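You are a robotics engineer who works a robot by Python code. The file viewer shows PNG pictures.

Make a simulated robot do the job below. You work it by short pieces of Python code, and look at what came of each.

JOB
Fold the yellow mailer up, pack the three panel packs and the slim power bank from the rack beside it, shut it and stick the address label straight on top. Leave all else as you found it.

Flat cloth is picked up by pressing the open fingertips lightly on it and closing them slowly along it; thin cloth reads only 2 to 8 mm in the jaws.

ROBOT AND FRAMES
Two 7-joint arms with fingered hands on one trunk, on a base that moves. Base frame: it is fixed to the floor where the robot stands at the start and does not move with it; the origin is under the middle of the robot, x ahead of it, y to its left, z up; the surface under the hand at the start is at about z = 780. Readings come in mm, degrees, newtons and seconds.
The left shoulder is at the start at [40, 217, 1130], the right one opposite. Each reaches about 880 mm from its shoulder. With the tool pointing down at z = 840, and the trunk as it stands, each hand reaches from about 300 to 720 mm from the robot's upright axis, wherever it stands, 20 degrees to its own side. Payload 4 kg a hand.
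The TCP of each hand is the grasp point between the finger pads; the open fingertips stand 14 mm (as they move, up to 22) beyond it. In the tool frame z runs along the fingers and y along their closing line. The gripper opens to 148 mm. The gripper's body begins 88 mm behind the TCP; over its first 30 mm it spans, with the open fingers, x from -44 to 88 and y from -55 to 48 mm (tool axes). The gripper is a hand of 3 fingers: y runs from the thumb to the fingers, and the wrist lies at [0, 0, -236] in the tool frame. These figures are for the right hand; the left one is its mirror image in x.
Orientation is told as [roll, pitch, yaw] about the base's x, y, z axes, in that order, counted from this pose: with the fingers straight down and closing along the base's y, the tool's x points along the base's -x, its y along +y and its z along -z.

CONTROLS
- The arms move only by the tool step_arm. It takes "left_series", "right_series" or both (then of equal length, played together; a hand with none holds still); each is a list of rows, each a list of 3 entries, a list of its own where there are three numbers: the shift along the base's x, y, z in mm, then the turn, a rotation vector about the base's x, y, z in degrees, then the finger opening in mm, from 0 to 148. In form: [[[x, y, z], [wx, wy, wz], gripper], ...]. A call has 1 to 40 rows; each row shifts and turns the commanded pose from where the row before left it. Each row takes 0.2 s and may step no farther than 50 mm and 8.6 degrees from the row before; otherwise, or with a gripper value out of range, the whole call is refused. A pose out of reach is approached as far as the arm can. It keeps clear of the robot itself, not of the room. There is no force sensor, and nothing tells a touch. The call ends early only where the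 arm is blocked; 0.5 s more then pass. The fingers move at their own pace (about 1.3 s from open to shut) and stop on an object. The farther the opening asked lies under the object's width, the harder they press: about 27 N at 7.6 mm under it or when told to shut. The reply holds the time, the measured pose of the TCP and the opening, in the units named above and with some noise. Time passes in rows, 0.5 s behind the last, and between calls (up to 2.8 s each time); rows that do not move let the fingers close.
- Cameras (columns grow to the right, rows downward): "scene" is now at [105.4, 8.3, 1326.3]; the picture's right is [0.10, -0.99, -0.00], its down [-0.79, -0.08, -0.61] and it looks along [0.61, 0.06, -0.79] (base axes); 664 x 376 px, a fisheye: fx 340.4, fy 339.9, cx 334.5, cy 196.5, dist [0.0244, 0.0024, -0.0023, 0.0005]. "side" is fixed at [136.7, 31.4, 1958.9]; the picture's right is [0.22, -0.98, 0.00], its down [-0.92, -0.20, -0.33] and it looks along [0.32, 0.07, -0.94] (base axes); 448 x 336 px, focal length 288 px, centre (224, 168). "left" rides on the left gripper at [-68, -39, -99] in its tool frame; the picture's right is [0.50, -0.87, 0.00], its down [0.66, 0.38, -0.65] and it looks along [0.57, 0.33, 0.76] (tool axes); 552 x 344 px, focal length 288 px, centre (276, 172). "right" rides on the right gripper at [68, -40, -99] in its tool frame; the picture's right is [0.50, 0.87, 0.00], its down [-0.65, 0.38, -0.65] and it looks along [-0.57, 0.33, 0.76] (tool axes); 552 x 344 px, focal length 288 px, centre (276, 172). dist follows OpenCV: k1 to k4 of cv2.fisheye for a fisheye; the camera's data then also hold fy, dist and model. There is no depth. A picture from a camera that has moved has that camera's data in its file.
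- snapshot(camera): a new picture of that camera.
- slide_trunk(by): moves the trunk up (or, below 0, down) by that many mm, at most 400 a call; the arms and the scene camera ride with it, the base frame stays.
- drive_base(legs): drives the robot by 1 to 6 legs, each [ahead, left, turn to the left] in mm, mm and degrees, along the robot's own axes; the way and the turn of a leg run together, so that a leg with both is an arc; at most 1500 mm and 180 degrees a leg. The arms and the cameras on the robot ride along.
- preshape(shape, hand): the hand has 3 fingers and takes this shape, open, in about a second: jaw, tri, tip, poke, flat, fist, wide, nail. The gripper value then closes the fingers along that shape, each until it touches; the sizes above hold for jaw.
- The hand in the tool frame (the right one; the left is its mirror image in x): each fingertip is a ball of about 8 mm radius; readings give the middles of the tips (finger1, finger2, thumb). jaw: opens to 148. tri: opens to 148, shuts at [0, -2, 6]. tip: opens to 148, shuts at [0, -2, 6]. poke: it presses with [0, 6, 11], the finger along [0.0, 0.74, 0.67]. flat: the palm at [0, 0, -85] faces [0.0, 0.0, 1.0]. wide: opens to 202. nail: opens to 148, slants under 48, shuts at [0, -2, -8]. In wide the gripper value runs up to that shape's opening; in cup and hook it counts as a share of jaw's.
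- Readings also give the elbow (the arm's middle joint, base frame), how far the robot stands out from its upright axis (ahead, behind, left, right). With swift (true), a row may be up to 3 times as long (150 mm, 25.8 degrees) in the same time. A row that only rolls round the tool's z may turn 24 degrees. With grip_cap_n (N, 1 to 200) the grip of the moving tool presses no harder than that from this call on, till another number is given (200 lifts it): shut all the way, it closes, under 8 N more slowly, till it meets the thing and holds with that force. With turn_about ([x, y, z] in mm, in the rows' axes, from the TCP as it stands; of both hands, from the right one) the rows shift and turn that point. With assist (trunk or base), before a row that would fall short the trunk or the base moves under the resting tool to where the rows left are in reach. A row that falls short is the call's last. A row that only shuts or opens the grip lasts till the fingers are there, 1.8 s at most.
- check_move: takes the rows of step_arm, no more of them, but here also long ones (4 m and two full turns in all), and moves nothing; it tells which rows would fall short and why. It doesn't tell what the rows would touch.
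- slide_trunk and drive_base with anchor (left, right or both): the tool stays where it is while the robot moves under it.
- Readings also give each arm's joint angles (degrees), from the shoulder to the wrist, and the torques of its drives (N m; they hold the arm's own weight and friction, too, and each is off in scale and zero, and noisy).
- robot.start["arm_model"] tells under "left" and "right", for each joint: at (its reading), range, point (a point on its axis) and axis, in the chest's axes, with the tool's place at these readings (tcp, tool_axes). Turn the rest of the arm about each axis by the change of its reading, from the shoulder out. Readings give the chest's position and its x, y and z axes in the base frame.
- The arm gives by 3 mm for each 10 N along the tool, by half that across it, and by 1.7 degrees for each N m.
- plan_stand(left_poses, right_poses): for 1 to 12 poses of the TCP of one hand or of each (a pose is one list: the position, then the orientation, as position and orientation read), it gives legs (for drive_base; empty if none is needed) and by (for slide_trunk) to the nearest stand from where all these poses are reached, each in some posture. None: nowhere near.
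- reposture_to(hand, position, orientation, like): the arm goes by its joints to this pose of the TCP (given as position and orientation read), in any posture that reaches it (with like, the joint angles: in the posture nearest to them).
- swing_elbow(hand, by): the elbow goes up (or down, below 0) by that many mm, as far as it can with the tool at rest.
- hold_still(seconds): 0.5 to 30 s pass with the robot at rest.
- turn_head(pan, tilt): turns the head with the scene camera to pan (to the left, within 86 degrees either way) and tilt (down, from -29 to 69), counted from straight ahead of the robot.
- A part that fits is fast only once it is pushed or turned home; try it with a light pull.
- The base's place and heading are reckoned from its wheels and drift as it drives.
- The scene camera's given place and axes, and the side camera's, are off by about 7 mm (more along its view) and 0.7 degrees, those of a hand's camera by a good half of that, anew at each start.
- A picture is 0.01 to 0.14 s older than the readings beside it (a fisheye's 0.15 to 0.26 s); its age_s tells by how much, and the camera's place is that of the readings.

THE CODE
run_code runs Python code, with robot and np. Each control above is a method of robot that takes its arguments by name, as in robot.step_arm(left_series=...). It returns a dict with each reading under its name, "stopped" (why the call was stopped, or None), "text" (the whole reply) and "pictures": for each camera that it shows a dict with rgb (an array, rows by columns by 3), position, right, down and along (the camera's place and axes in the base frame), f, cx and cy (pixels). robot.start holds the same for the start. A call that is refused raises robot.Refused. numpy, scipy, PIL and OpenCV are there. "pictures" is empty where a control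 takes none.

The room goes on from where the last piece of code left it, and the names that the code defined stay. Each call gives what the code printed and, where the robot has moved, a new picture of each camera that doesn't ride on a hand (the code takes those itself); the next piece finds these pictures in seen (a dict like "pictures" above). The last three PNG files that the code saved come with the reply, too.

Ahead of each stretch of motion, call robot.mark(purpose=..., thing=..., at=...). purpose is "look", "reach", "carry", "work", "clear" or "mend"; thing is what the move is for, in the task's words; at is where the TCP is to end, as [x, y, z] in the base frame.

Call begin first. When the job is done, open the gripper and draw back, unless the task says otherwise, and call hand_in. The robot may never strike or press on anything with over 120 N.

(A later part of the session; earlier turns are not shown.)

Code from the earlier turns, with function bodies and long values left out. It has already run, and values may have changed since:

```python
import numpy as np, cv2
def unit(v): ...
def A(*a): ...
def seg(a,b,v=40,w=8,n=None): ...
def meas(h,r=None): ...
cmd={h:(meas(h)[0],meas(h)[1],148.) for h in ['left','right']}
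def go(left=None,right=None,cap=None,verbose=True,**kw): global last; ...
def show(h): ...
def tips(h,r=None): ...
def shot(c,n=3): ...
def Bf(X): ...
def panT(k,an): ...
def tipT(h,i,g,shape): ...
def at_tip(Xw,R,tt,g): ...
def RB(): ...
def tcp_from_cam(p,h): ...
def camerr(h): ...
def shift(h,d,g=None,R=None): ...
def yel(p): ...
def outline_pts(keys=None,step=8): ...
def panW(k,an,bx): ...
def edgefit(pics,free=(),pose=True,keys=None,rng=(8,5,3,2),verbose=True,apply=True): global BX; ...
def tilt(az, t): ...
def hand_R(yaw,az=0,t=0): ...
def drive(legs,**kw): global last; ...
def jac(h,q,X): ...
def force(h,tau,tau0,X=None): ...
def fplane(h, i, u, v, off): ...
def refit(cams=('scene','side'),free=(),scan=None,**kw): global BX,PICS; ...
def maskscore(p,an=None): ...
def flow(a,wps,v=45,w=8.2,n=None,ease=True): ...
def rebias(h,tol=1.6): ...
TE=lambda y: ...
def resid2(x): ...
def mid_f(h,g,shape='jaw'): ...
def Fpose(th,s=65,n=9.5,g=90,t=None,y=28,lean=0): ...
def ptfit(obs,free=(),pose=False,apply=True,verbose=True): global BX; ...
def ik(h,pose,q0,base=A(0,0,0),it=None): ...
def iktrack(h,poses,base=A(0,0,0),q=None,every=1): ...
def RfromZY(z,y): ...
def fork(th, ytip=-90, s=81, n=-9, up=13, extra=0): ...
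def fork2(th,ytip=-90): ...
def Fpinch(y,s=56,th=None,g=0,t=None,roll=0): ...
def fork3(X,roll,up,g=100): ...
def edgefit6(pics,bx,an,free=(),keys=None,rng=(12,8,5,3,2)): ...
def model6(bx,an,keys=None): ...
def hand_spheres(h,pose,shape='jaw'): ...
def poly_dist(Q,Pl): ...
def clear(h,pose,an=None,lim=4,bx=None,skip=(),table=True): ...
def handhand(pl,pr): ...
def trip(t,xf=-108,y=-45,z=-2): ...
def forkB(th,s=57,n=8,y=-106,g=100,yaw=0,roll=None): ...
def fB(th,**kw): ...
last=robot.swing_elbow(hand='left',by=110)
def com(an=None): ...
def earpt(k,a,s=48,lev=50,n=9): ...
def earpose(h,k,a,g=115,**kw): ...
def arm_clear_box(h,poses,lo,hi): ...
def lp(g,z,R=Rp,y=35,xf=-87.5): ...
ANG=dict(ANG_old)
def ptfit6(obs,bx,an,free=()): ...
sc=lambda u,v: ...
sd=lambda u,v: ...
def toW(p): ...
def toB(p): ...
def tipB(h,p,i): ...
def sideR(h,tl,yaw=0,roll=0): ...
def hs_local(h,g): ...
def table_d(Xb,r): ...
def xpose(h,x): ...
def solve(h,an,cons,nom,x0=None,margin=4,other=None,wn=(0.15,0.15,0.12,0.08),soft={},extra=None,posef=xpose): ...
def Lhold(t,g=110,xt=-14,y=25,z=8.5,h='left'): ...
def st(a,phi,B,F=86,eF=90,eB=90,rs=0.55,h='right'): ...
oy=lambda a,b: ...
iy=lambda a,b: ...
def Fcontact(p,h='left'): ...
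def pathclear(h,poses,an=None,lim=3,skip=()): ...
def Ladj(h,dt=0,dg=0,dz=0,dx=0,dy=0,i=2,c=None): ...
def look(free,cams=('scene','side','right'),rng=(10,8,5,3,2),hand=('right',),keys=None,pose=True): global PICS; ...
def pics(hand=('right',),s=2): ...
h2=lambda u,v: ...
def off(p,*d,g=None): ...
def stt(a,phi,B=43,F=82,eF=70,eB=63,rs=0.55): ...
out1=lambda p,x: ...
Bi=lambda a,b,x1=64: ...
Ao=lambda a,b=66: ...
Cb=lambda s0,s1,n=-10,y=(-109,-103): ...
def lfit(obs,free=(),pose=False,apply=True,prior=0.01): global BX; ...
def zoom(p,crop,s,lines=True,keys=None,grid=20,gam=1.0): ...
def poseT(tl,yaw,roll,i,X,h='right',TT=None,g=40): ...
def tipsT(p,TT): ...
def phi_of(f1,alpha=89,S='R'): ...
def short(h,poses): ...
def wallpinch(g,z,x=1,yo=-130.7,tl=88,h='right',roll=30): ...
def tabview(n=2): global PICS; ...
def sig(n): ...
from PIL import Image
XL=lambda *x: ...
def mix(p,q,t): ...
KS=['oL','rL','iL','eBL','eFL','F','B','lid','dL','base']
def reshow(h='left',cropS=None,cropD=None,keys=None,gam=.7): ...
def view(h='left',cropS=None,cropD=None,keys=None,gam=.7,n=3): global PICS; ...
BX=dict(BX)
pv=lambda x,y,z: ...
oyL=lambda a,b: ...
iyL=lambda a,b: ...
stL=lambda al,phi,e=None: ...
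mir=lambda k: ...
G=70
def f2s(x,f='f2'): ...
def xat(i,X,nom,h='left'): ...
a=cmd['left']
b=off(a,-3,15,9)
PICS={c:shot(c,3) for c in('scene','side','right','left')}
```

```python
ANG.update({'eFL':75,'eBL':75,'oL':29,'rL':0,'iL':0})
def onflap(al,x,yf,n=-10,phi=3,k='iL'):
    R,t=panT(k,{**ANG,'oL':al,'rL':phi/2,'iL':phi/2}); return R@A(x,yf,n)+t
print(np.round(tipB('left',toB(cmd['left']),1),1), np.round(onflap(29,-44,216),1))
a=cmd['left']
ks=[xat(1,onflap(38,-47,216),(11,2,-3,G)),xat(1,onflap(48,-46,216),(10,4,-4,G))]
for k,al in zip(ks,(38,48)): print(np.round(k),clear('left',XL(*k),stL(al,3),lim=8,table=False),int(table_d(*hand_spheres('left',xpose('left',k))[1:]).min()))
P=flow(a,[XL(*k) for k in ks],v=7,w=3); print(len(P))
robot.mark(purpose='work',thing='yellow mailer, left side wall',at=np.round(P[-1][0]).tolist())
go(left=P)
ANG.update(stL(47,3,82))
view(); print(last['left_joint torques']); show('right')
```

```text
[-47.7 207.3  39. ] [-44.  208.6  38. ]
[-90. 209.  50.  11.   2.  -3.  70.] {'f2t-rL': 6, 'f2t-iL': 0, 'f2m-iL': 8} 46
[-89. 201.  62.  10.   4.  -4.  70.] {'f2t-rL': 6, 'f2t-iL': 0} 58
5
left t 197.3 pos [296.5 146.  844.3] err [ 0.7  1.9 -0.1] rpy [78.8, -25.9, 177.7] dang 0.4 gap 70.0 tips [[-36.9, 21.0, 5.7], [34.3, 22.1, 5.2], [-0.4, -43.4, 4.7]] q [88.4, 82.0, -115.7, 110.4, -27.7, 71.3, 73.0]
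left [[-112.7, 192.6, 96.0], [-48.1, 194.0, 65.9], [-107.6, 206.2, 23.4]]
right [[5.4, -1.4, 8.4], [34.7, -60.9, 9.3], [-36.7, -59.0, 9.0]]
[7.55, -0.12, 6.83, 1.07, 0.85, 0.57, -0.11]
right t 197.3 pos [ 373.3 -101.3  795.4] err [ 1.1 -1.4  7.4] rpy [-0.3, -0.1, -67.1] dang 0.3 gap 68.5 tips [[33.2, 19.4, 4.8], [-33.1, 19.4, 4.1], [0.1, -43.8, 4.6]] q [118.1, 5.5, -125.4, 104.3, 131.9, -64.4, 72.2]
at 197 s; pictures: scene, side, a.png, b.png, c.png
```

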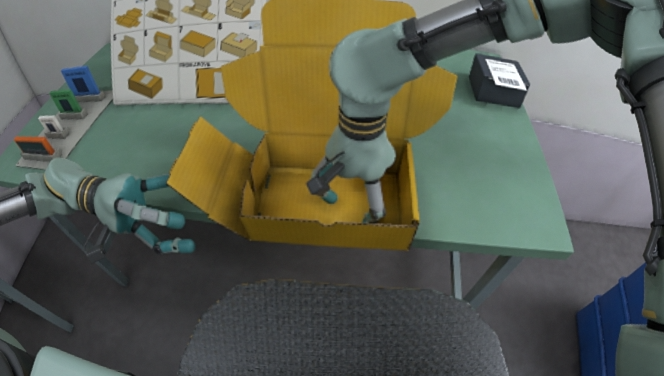

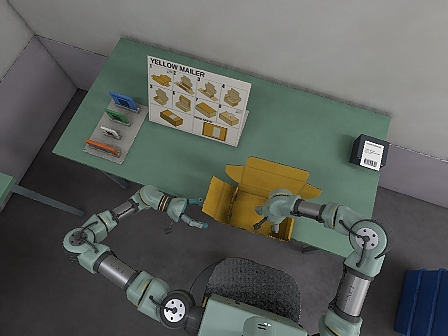

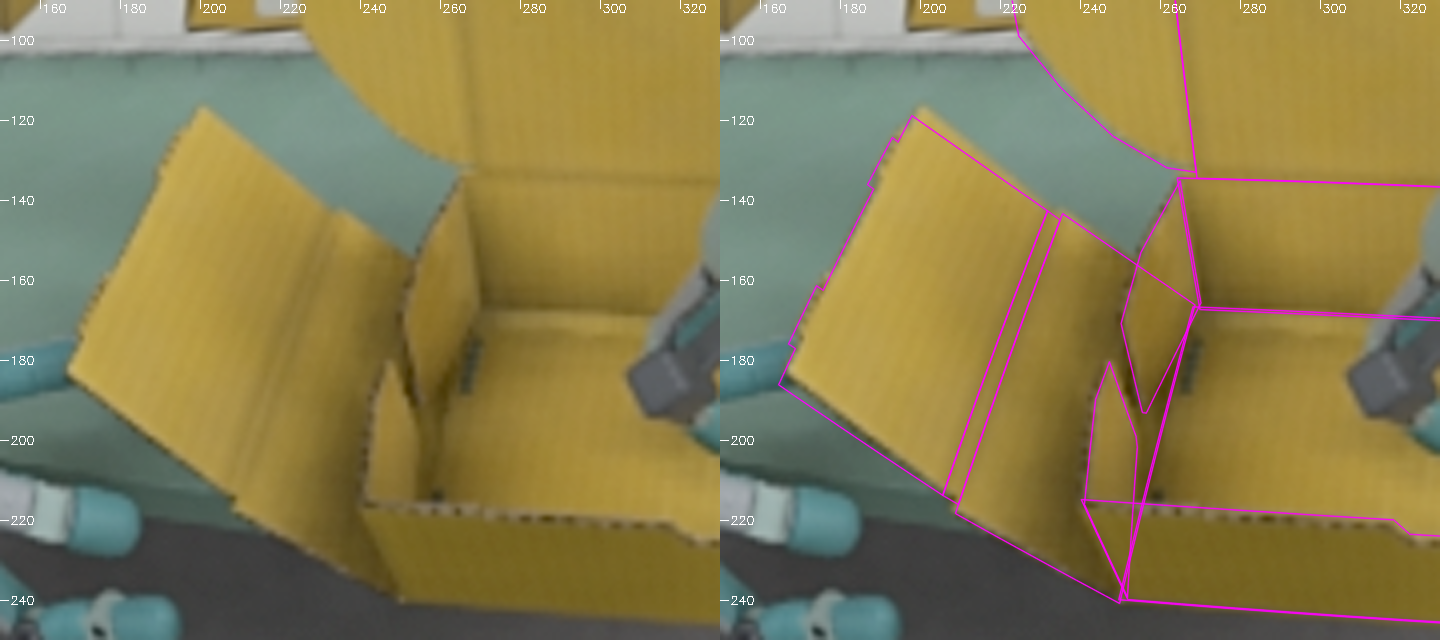

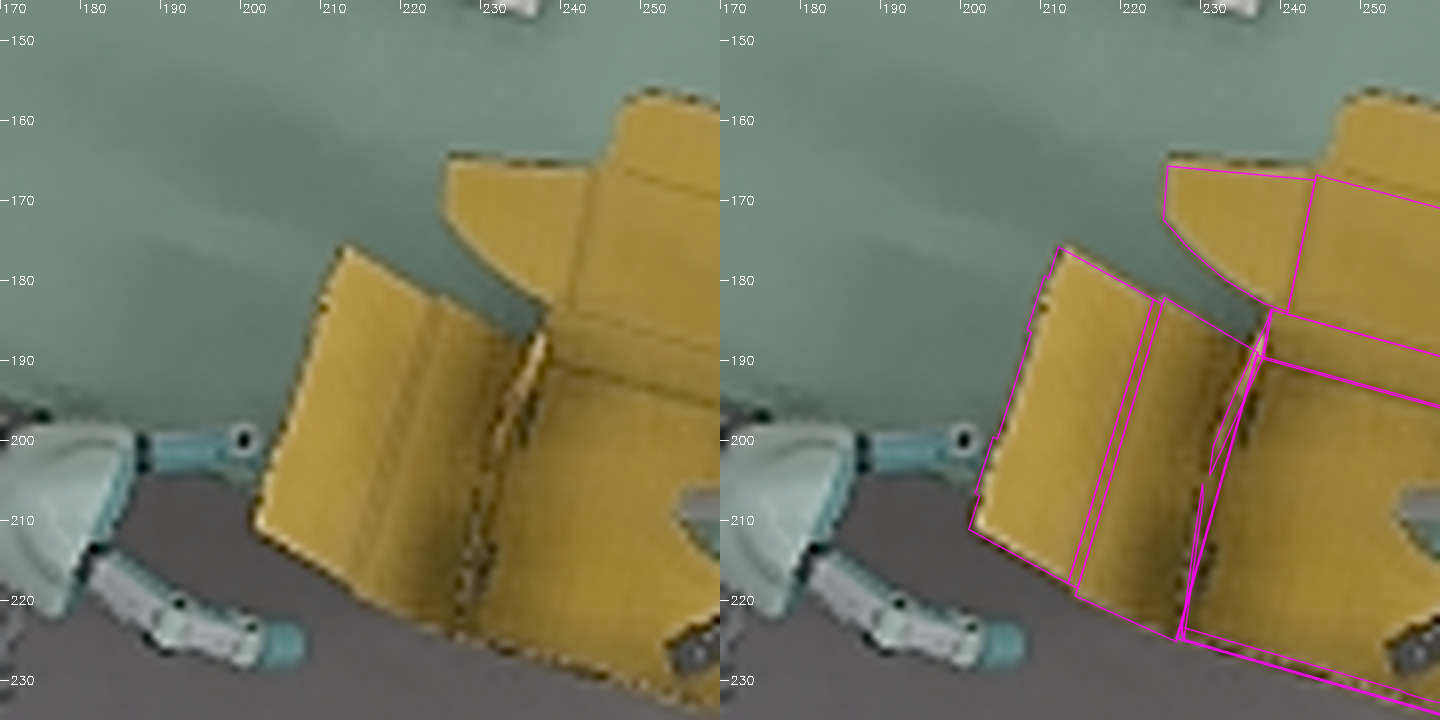

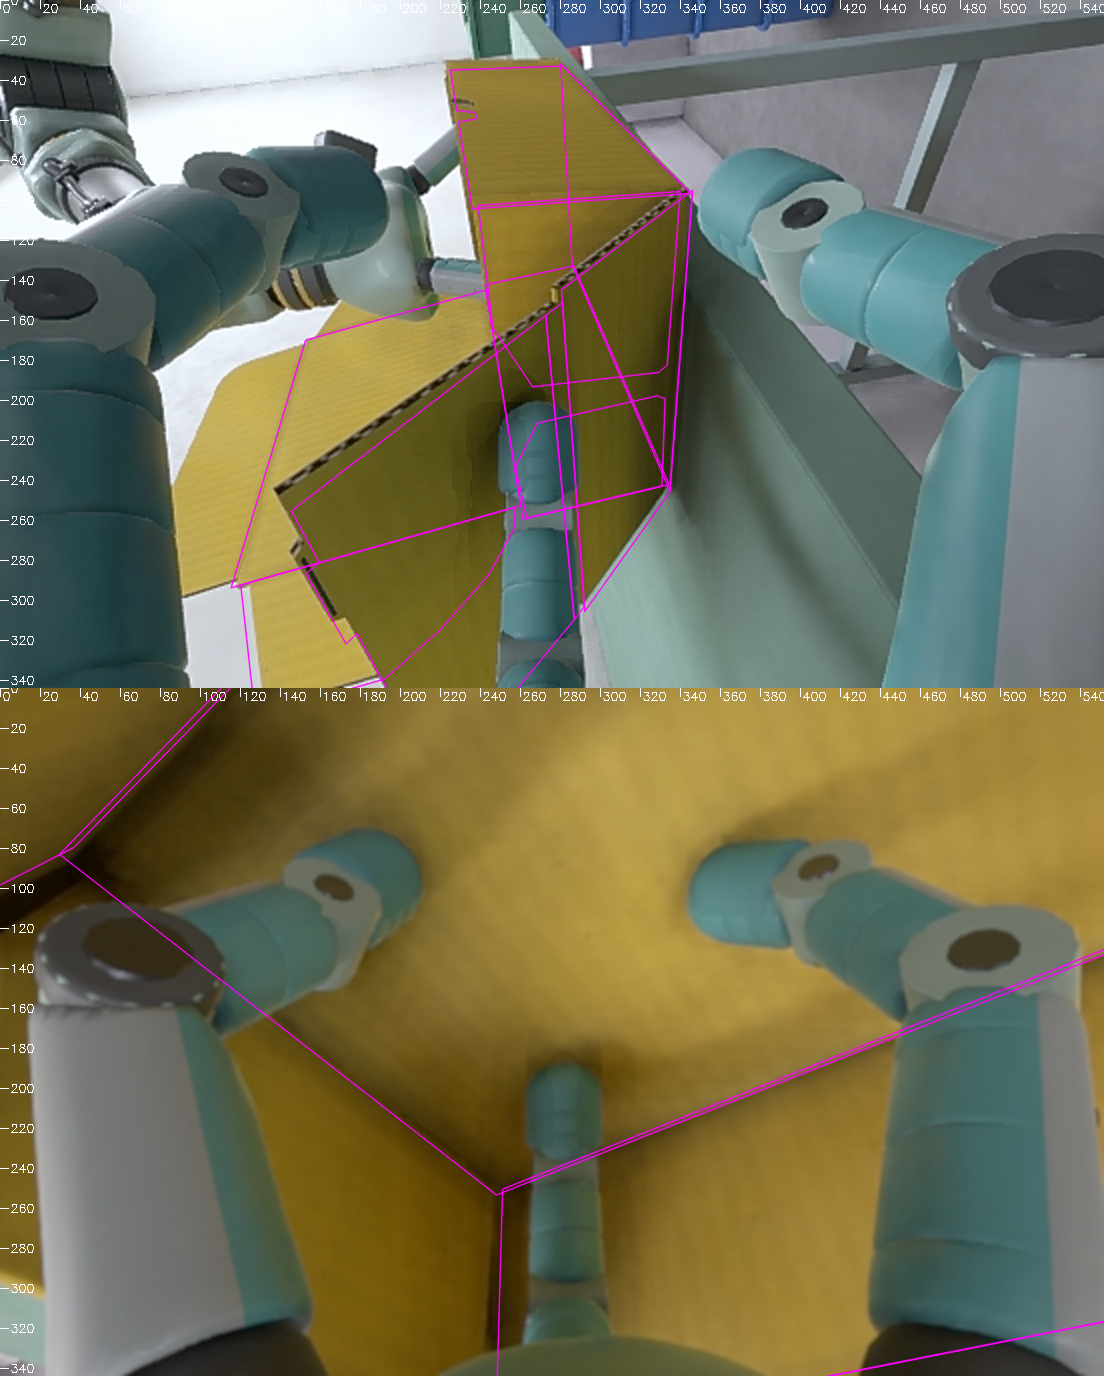

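```python
a=cmd['left']
spec=[(62,3,-42,217,(9,6,-5)),(75,4,-25,218,(6,8,-8)),(83,5,2,221,(4,6,-16)),(87,8,22,226,(4,3,-24)),(88,16,36,232,(8,0,-30))]
ks=[xat(1,onflap(al,x,yf,phi=ph),(*o,G)) for al,ph,x,yf,o in spec]
for k,s in zip(ks,spec): print(np.round(k),[np.round(tipB('left',xpose('left',k),i)).tolist() for i in range(3)],clear('left',XL(*k),stL(s[0],s[1],87),lim=6,table=False),int(table_d(*hand_spheres('left',xpose('left',k))[1:]).min()))
P=flow(a,[XL(*k) for k in ks],v=14,w=5); print(len(P),short('left',P))
for p,(q,e,pts) in zip(P,iktrack('left',P)): print([np.round(tipB('left',toB(p),i)).astype(int).tolist() for i in range(3)],np.round(q).astype(int))
```

```text
[-84. 185.  77.   9.   6.  -5.  70.] [[-110.0, 176.0, 112.0], [-42.0, 174.0, 80.0], [-103.0, 187.0, 38.0]] {'f2t-iL': 0} 64
[-67. 167.  86.   6.   8.  -8.  70.] [[-95.0, 161.0, 119.0], [-25.0, 154.0, 91.0], [-83.0, 167.0, 45.0]] {'f2t-iL': 0} 48
[-39. 152.  86.   4.   6. -16.  70.] [[-71.0, 147.0, 116.0], [2.0, 141.0, 98.0], [-50.0, 150.0, 44.0]] {'f1t-iL': 5, 'f2t-iL': 0} 25
[-17. 142.  87.   4.   3. -24.  70.] [[-53.0, 136.0, 112.0], [22.0, 132.0, 105.0], [-22.0, 139.0, 44.0]] {'tht-oL': 6, 'f1t-iL': 4, 'f2t-iL': 0} 22
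[ -2. 134.  91.   8.   0. -30.  70.] [[-39.0, 125.0, 111.0], [36.0, 125.0, 111.0], [-2.0, 134.0, 47.0]] {'tht-eFL': 4, 'tht-oL': 2, 'f1t-iL': -1, 'f2t-iL': -1} 29
10 every row is in reach
[[-113, 183, 106], [-45, 182, 74], [-106, 194, 32]] [  89   80 -115  110  -27   71   73]
[[-110, 174, 113], [-41, 171, 82], [-101, 185, 39]] [  89   79 -114  110  -26   71   73]
[[-103, 167, 117], [-34, 162, 88], [-93, 175, 43]] [  88   76 -114  109  -24   72   71]
[[-94, 160, 119], [-24, 154, 91], [-82, 167, 45]] [  87   74 -113  107  -23   73   68]
[[-85, 154, 118], [-14, 148, 94], [-69, 159, 44]] [  86   72 -112  106  -21   71   64]
[[-75, 149, 117], [-3, 143, 97], [-55, 153, 44]] [  85   71 -110  105  -19   71   61]
[[-65, 144, 115], [8, 138, 100], [-41, 147, 44]] [  84   70 -109  104  -18   69   58]
[[-56, 138, 113], [19, 134, 103], [-27, 141, 44]] [  83   69 -108  103  -16   67   54]
[[-47, 131, 112], [28, 129, 107], [-13, 137, 44]] [  84   68 -107  104  -16   63   54]
[[-39, 125, 111], [36, 125, 111], [-2, 134, 47]] [  85   68 -107  105  -17   59   55]
at 197 s; pictures: scene, side
```

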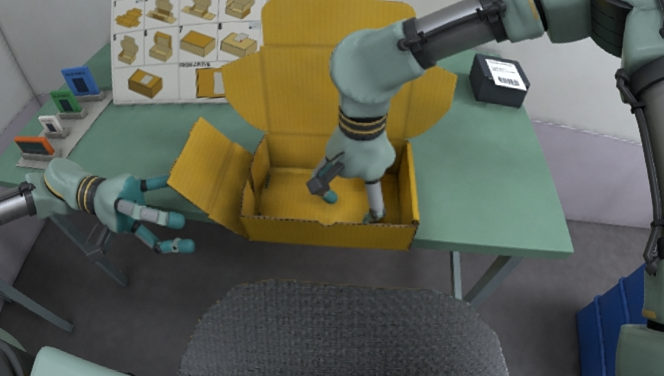

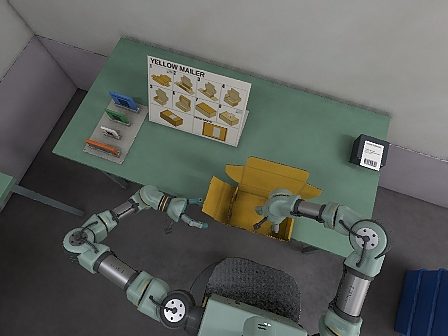

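```python
spec=[(62,3,-43,217,(8,8,-5)),(76,4,-28,218,(4,12,-8)),(84,5,0,221,(3,10,-16)),(87,8,22,226,(4,4,-24)),(88,16,36,232,(8,0,-30))]
ks=[xat(1,onflap(al,x,yf,phi=ph),(*o,G)) for al,ph,x,yf,o in spec]
P=flow(a,[XL(*k) for k in ks],v=14,w=5); print(len(P),short('left',P))
robot.mark(purpose='work',thing='yellow mailer, left side wall',at=np.round(P[-1][0]).tolist())
go(left=P)
ANG.update(stL(88,16,90))
CS=(190,80,350,250); CD=(195,155,275,235)
view(); print(last['left_joint torques']); show('right')
```

```text
10 every row is in reach
left t 200.6 pos [378.6  75.2 872.8] err [-0.3  2.4  0.3] rpy [82.0, -0.5, 176.7] dang 0.5 gap 71.1 tips [[-36.9, 21.0, 5.7], [37.7, 22.1, 6.7], [-0.4, -43.4, 4.7]] q [84.7, 69.3, -105.7, 106.1, -18.0, 58.7, 56.2]
left [[-38.9, 128.2, 111.1], [35.7, 127.1, 111.4], [-2.9, 138.2, 47.2]]
right [[5.5, -1.3, 8.4], [36.0, -62.3, 9.2], [-36.6, -58.9, 8.9]]
[10.18, 1.07, 7.27, 1.3, 0.47, 0.42, 0.0]
right t 200.6 pos [ 373.4 -101.2  795.3] err [ 1.2 -1.3  7.3] rpy [-0.3, 0.0, -67.1] dang 0.3 gap 69.4 tips [[33.2, 19.4, 4.8], [-35.0, 19.8, 4.0], [0.1, -43.8, 4.6]] q [118.1, 5.5, -125.4, 104.3, 132.0, -64.4, 72.2]
at 201 s; pictures: scene, side, a.png, b.png, c.png
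```

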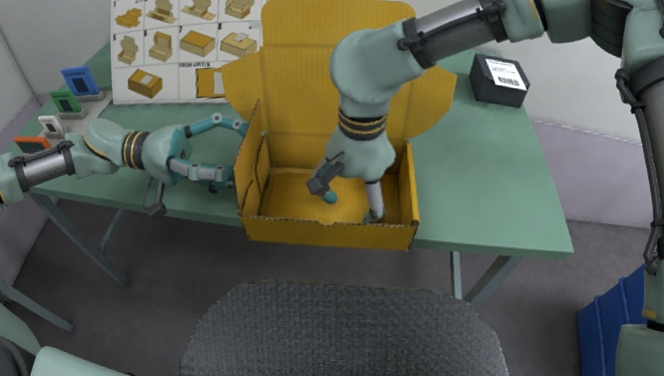

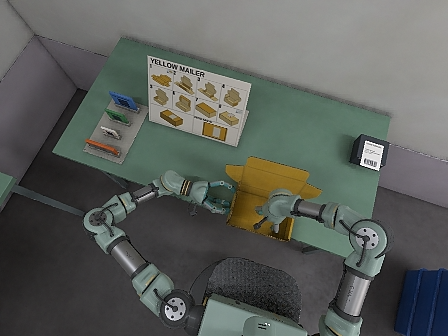

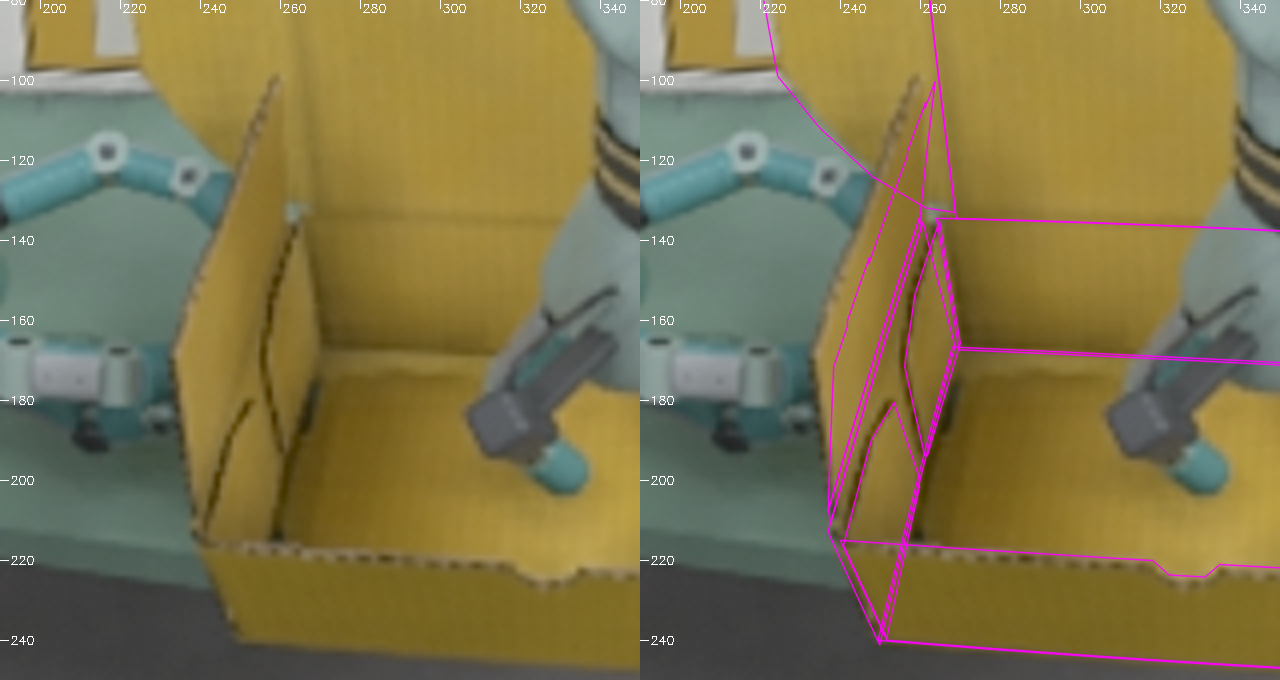

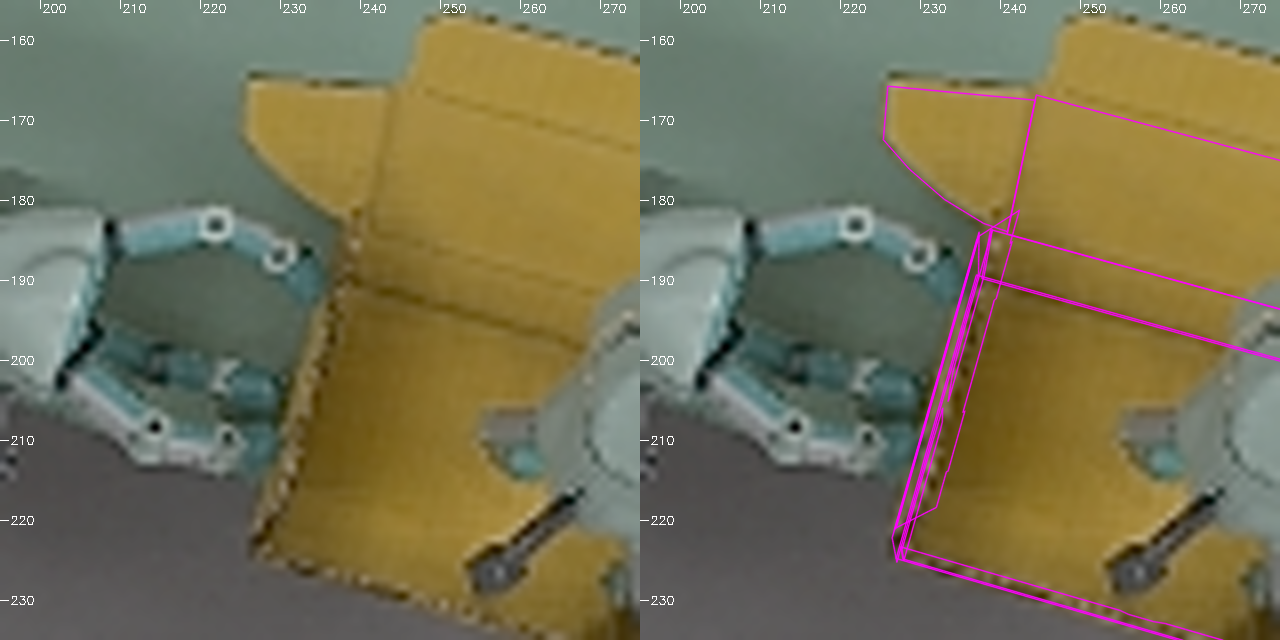

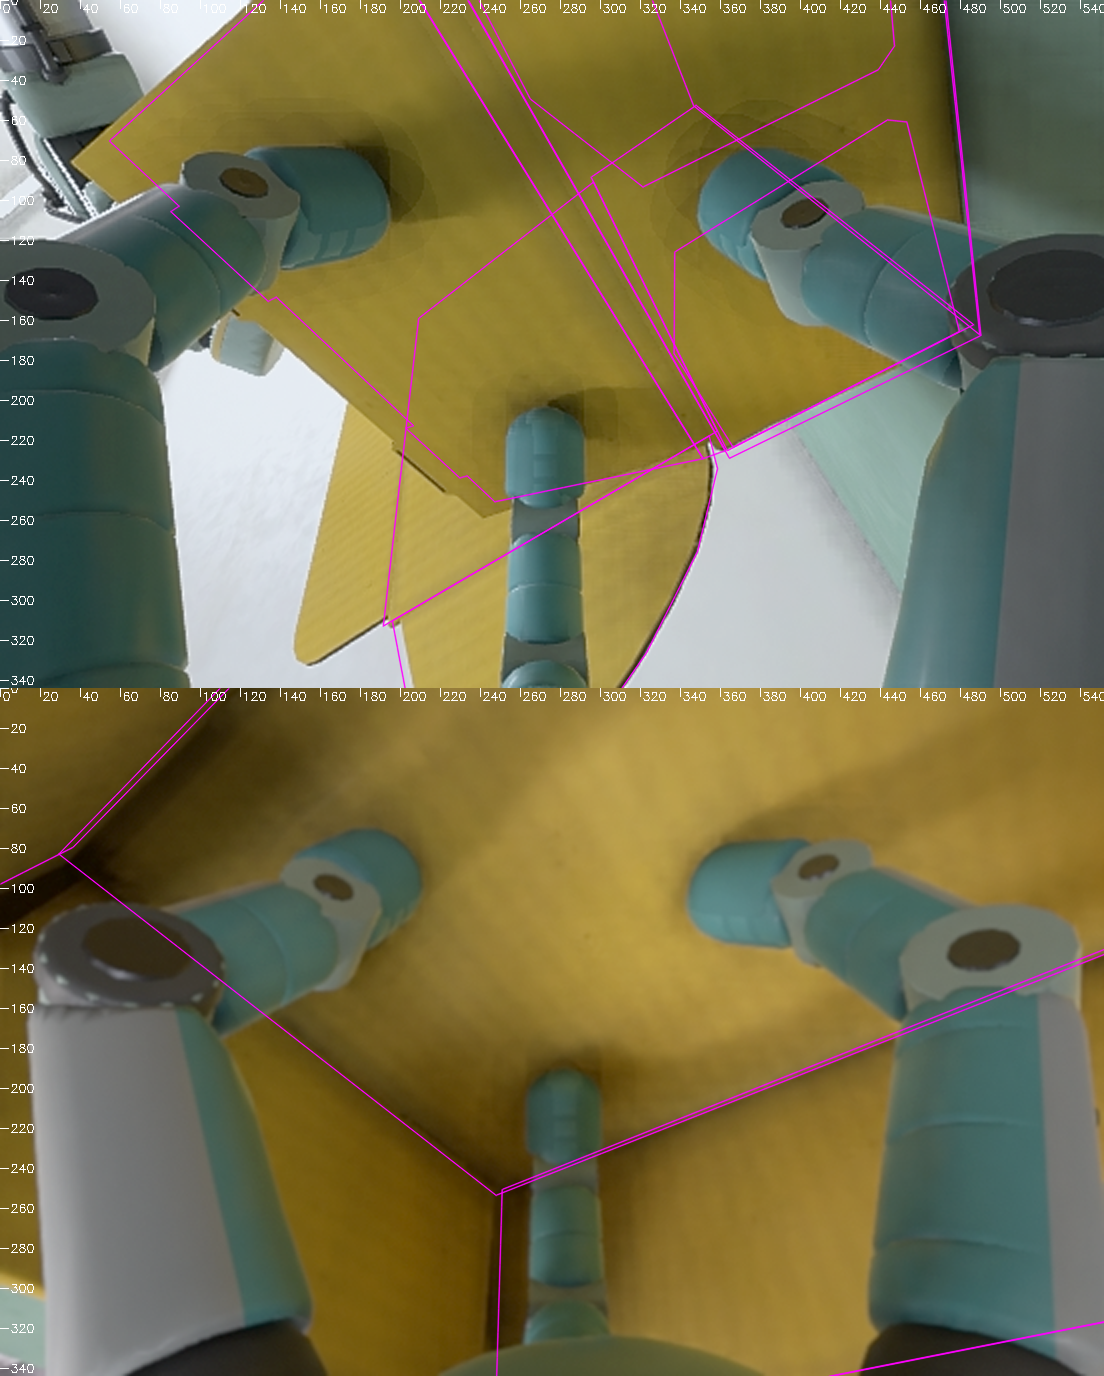

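```python
ANG.update(stL(88.5,10,90))
def phiL(f,alpha=89):
    for phi in np.arange(0,190,1.):
        R,t=panT('iL',{**ANG,'oL':alpha,'rL':phi*.52,'iL':phi*.48}); q=(f-t)@R
        if q[2]<=-9.7: return phi,round(q[1]-203.5)
rcur=(meas('right')[0],meas('right')[1],69.)
plan=[(18,131.5,48),(32,131,49),(48,131,49),(62,131,47),(75,131,44),(87,131,40)]
ks=[xat(2,(-1,y,z),(tl,0,-30,G)) for tl,y,z in plan]
for k in ks:
    p=xpose('left',k); f=(tipB('left',p,0)+tipB('left',p,1))/2; ph,d=phiL(f)
    print(np.round(k),np.round(f),ph,d,clear('left',XL(*k),{'oL':89,'rL':ph*.52,'iL':ph*.48},lim=6,table=False),handhand(XL(*k),rcur))
a=cmd['left']; P=flow(a,[XL(*k) for k in ks],v=14,w=6); print(len(P),short('left',P))
print([np.round(q).astype(int).tolist() for q,e,pts in iktrack('left',P)][::3])
```

```text
[ -1. 124.  91.  18.   0. -30.  70.] [ -1. 111. 110.] 36.0 29 {'tht-eFL': 6, 'tht-oL': 0, 'f1t-iL': -1, 'f2t-iL': -1} ('f1t', 'cam', 78)
[ -1. 113.  89.  32.   0. -30.  70.] [ -1.  96. 104.] 61.0 32 {'tht-eFL': 5, 'tht-oL': -1, 'f1t-iL': 0, 'f2t-iL': 0} ('f1t', 'cam', 64)
[ -1. 103.  83.  48.   0. -30.  70.] [-1. 83. 93.] 85.0 36 {'tht-eFL': 5, 'tht-oL': -1, 'f1t-iL': 0, 'f2t-iL': 0} ('f1t', 'cam', 54)
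[ -1.  96.  73.  62.   0. -30.  70.] [-1. 73. 78.] 105.0 43 {'tht-eFL': 5, 'tht-oL': -1, 'f1t-iL': 0, 'f2t-iL': 0} ('f2t', 'f1p', 44)
[ -1.  91.  61.  75.   0. -30.  70.] [-1. 68. 61.] 121.0 50 {'tht-eFL': 5, 'tht-oL': -1, 'f1t-iL': 0, 'f2t-iL': 0} ('f1p', 'cam', 35)
[ -1.  88.  48.  87.   0. -30.  70.] [-1. 66. 43.] 134.0 60 {'tht-eFL': 5, 'tht-eBL': 6, 'tht-oL': -1, 'thm-oL': 4, 'f1t-iL': 0, 'f2t-iL': 0} ('f1p', 'cam', 26)
14 every row is in reach
[[90, 68, -108, 108, -23, 55, 64], [107, 64, -119, 113, -40, 48, 90], [121, 54, -130, 117, -54, 45, 111], [130, 40, -138, 118, -63, 45, 127], [133, 24, -143, 117, -68, 48, 138]]
at 201 s; pictures: scene, side
```

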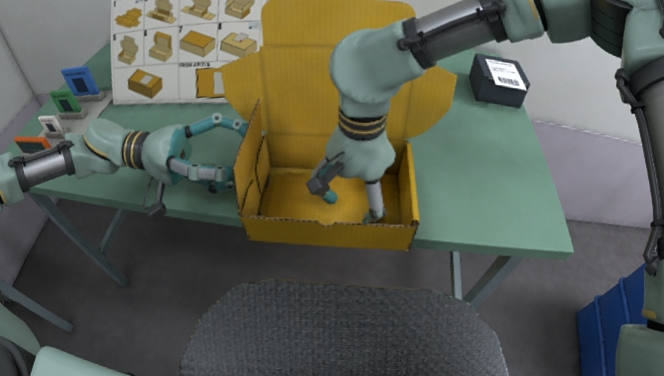

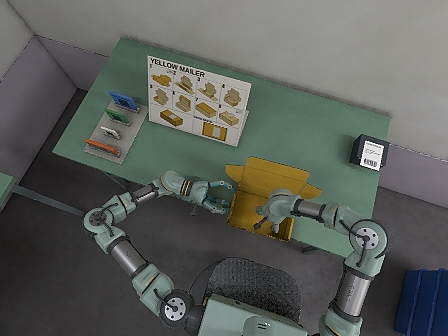

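```python
mins=[]
for ph in range(10,181,10):
    c=clear('right',rcur,{'oL':89,'rL':ph*.52,'iL':ph*.48},lim=40,table=False); v=[(d,k) for k,d in c.items() if k.endswith('iL')]
    if v: mins.append((ph,min(v)))
print(mins)
assert all(m[1][0]>6 for m in mins)
P=flow(a,[XL(*k) for k in ks[:4]],v=14,w=6)
robot.mark(purpose='work',thing='yellow mailer, left inner wall',at=np.round(P[-1][0]).tolist())
go(left=P)
ANG.update({'oL':89,'rL':54,'iL':50})
view(); print(last['left_joint torques']); show('right')
```

```text
[(50, (34, 'cam-iL')), (60, (25, 'cam-iL')), (70, (21, 'cam-iL')), (80, (24, 'cam-iL')), (90, (19, 'f1p-iL')), (100, (14, 'f1p-iL')), (110, (17, 'f1p-iL')), (120, (24, 'f1m-iL')), (130, (33, 'f1m-iL'))]
left t 202.9 pos [378.9  35.6 855.6] err [1.5 1.7 0.7] rpy [28.3, 0.1, 177.0] dang 0.4 gap 71.2 tips [[-37.5, 22.0, 5.7], [37.3, 22.2, 5.2], [-0.4, -43.4, 4.7]] q [123.2, 47.1, -128.1, 119.5, -72.5, 51.9, 130.3]
left [[-37.0, 75.0, 78.9], [37.8, 75.4, 79.6], [-0.1, 133.2, 48.9]]
right [[5.5, -1.3, 8.5], [36.0, -62.3, 9.3], [-36.6, -58.9, 9.0]]
[12.61, -4.45, 5.05, -0.9, -0.08, 0.01, 0.14]
right t 202.9 pos [ 373.4 -101.2  795.4] err [ 1.2 -1.3  7.4] rpy [-0.3, 0.0, -67.1] dang 0.3 gap 69.5 tips [[33.2, 19.4, 4.8], [-35.0, 19.8, 4.0], [0.1, -43.8, 4.6]] q [117.9, 5.3, -125.5, 104.3, 131.7, -64.2, 72.3]
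at 203 s; pictures: scene, side, a.png, b.png, c.png
```

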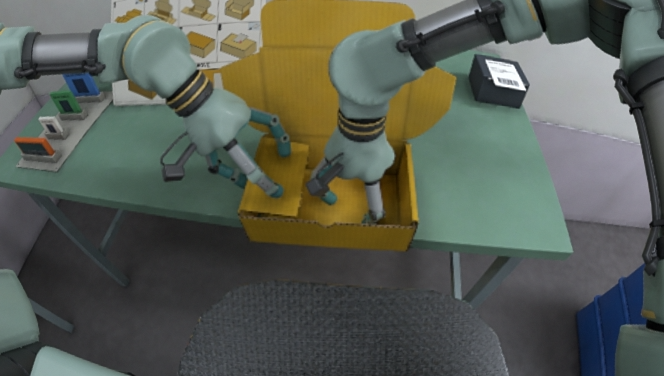

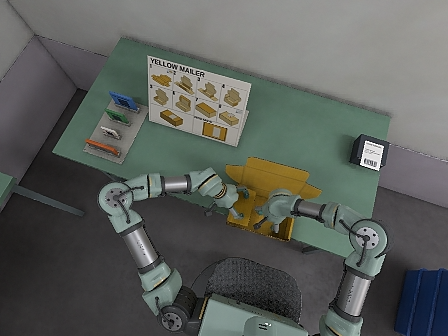

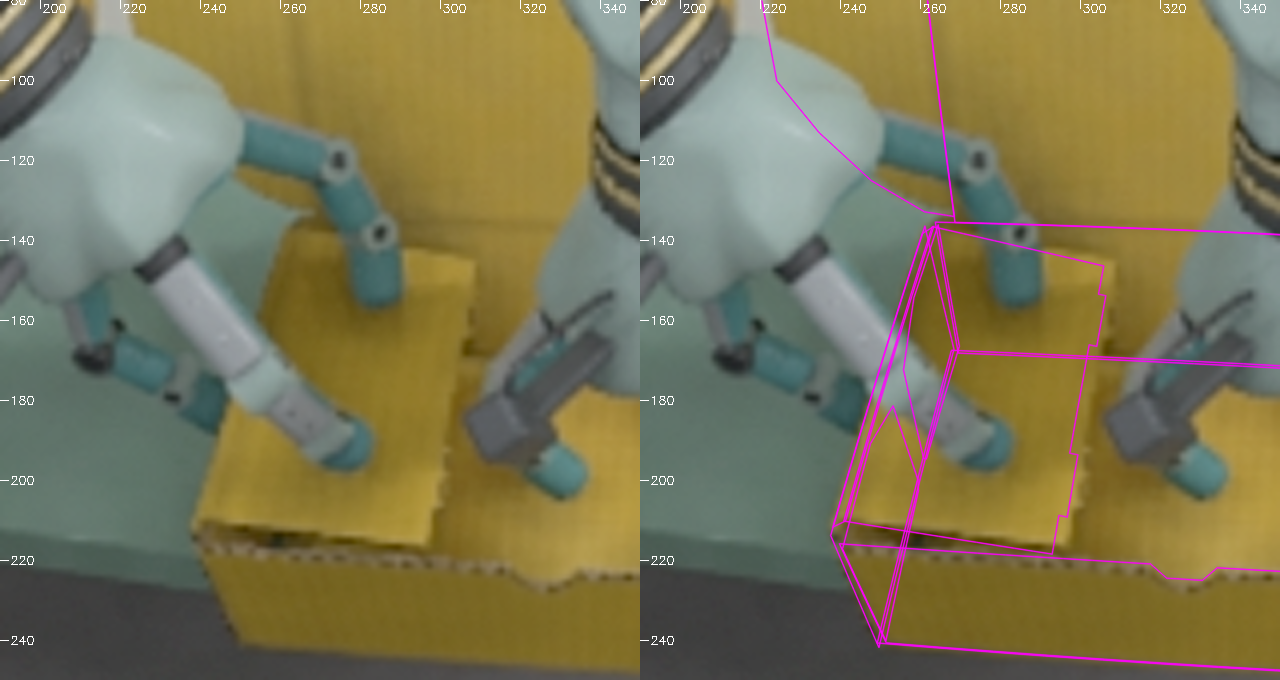

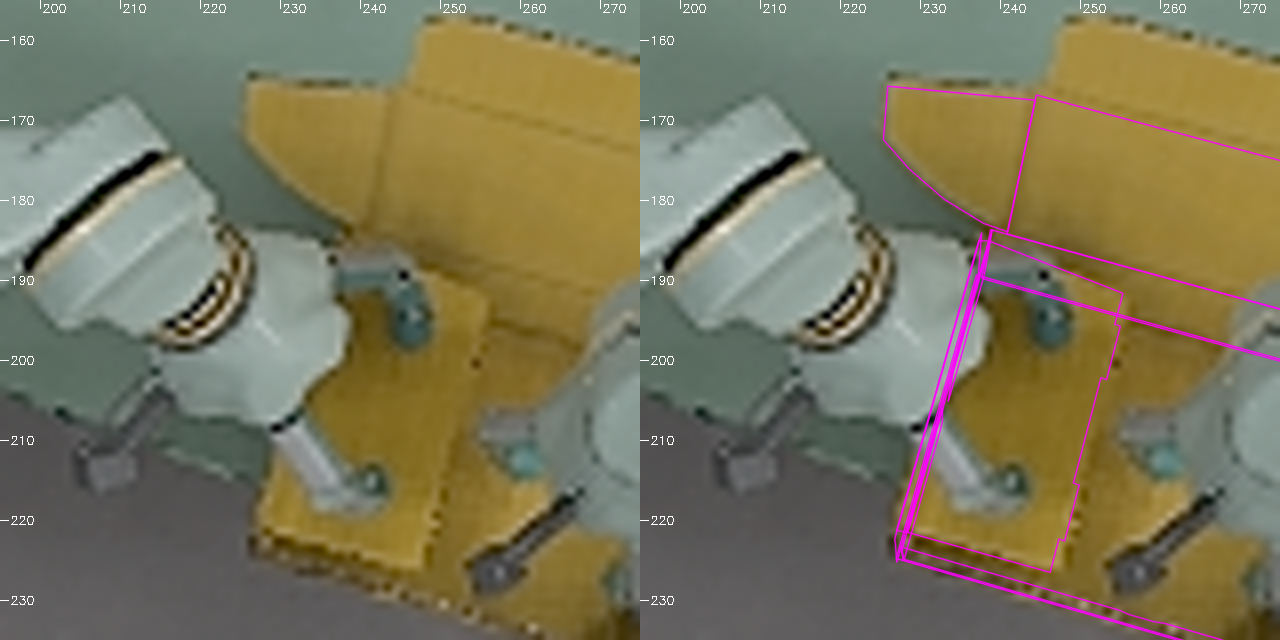

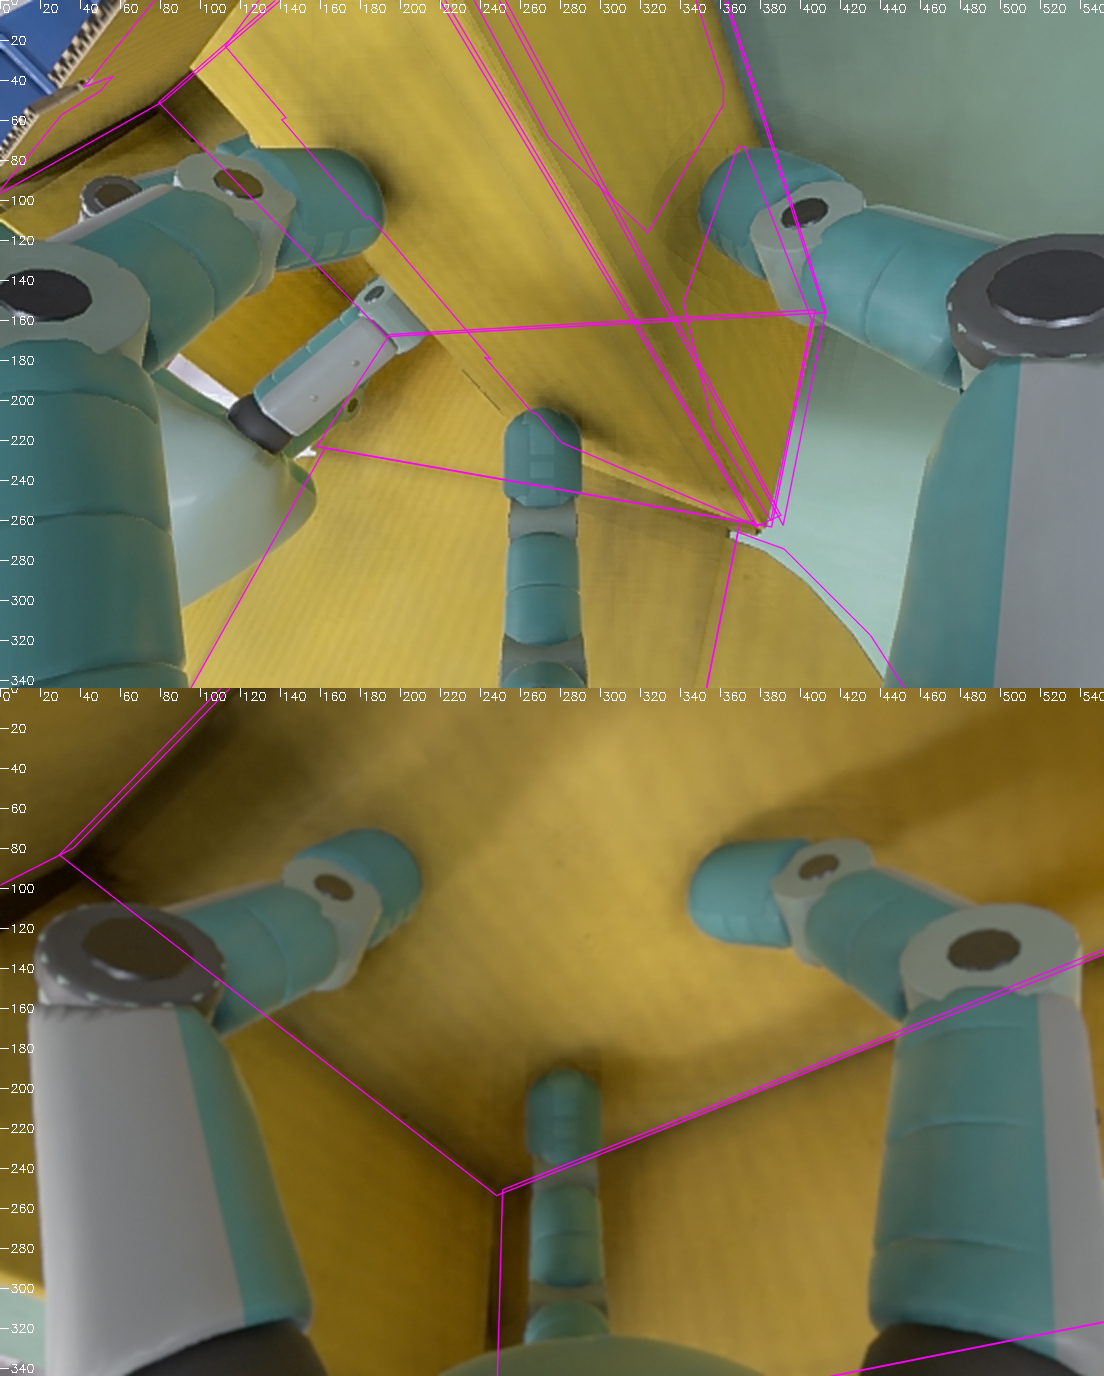

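```python
a=cmd['left']
ks2=[xat(2,(-2,y,z),(tl,0,-30,G)) for tl,y,z in ((75,130.5,43),(87,130,37))]
P=flow(a,[XL(*k) for k in ks2],v=12,w=6); print(len(P),short('left',P))
robot.mark(purpose='work',thing='yellow mailer, left inner wall',at=np.round(P[-1][0]).tolist())
go(left=P)
ANG.update({'oL':89,'rL':70,'iL':65})
view(); print(last['left_joint torques']); show('right')
```

```text
5 every row is in reach
left t 204.5 pos [376.4  25.6 827.5] err [0.5 0.2 0. ] rpy [3.2, 0.4, 177.1] dang 0.6 gap 70.8 tips [[-37.5, 22.0, 5.7], [37.3, 22.2, 5.2], [-0.4, -43.4, 4.7]] q [123.9, 28.4, -128.8, 118.3, -88.4, 65.9, 147.5]
left [[-38.8, 64.6, 40.8], [36.0, 64.9, 41.8], [-2.1, 130.2, 38.4]]
right [[5.6, -1.4, 8.5], [36.5, -62.8, 9.4], [-36.6, -58.9, 9.0]]
[13.54, -1.94, 4.74, -1.23, 0.05, 0.25, 0.06]
right t 204.5 pos [ 373.4 -101.3  795.4] err [ 1.2 -1.4  7.4] rpy [-0.3, 0.0, -67.2] dang 0.4 gap 69.5 tips [[33.2, 19.4, 4.8], [-35.5, 20.1, 3.9], [0.1, -43.8, 4.6]] q [117.9, 5.3, -125.5, 104.3, 131.8, -64.2, 72.4]
at 204 s; pictures: scene, side, a.png, b.png, c.png
```

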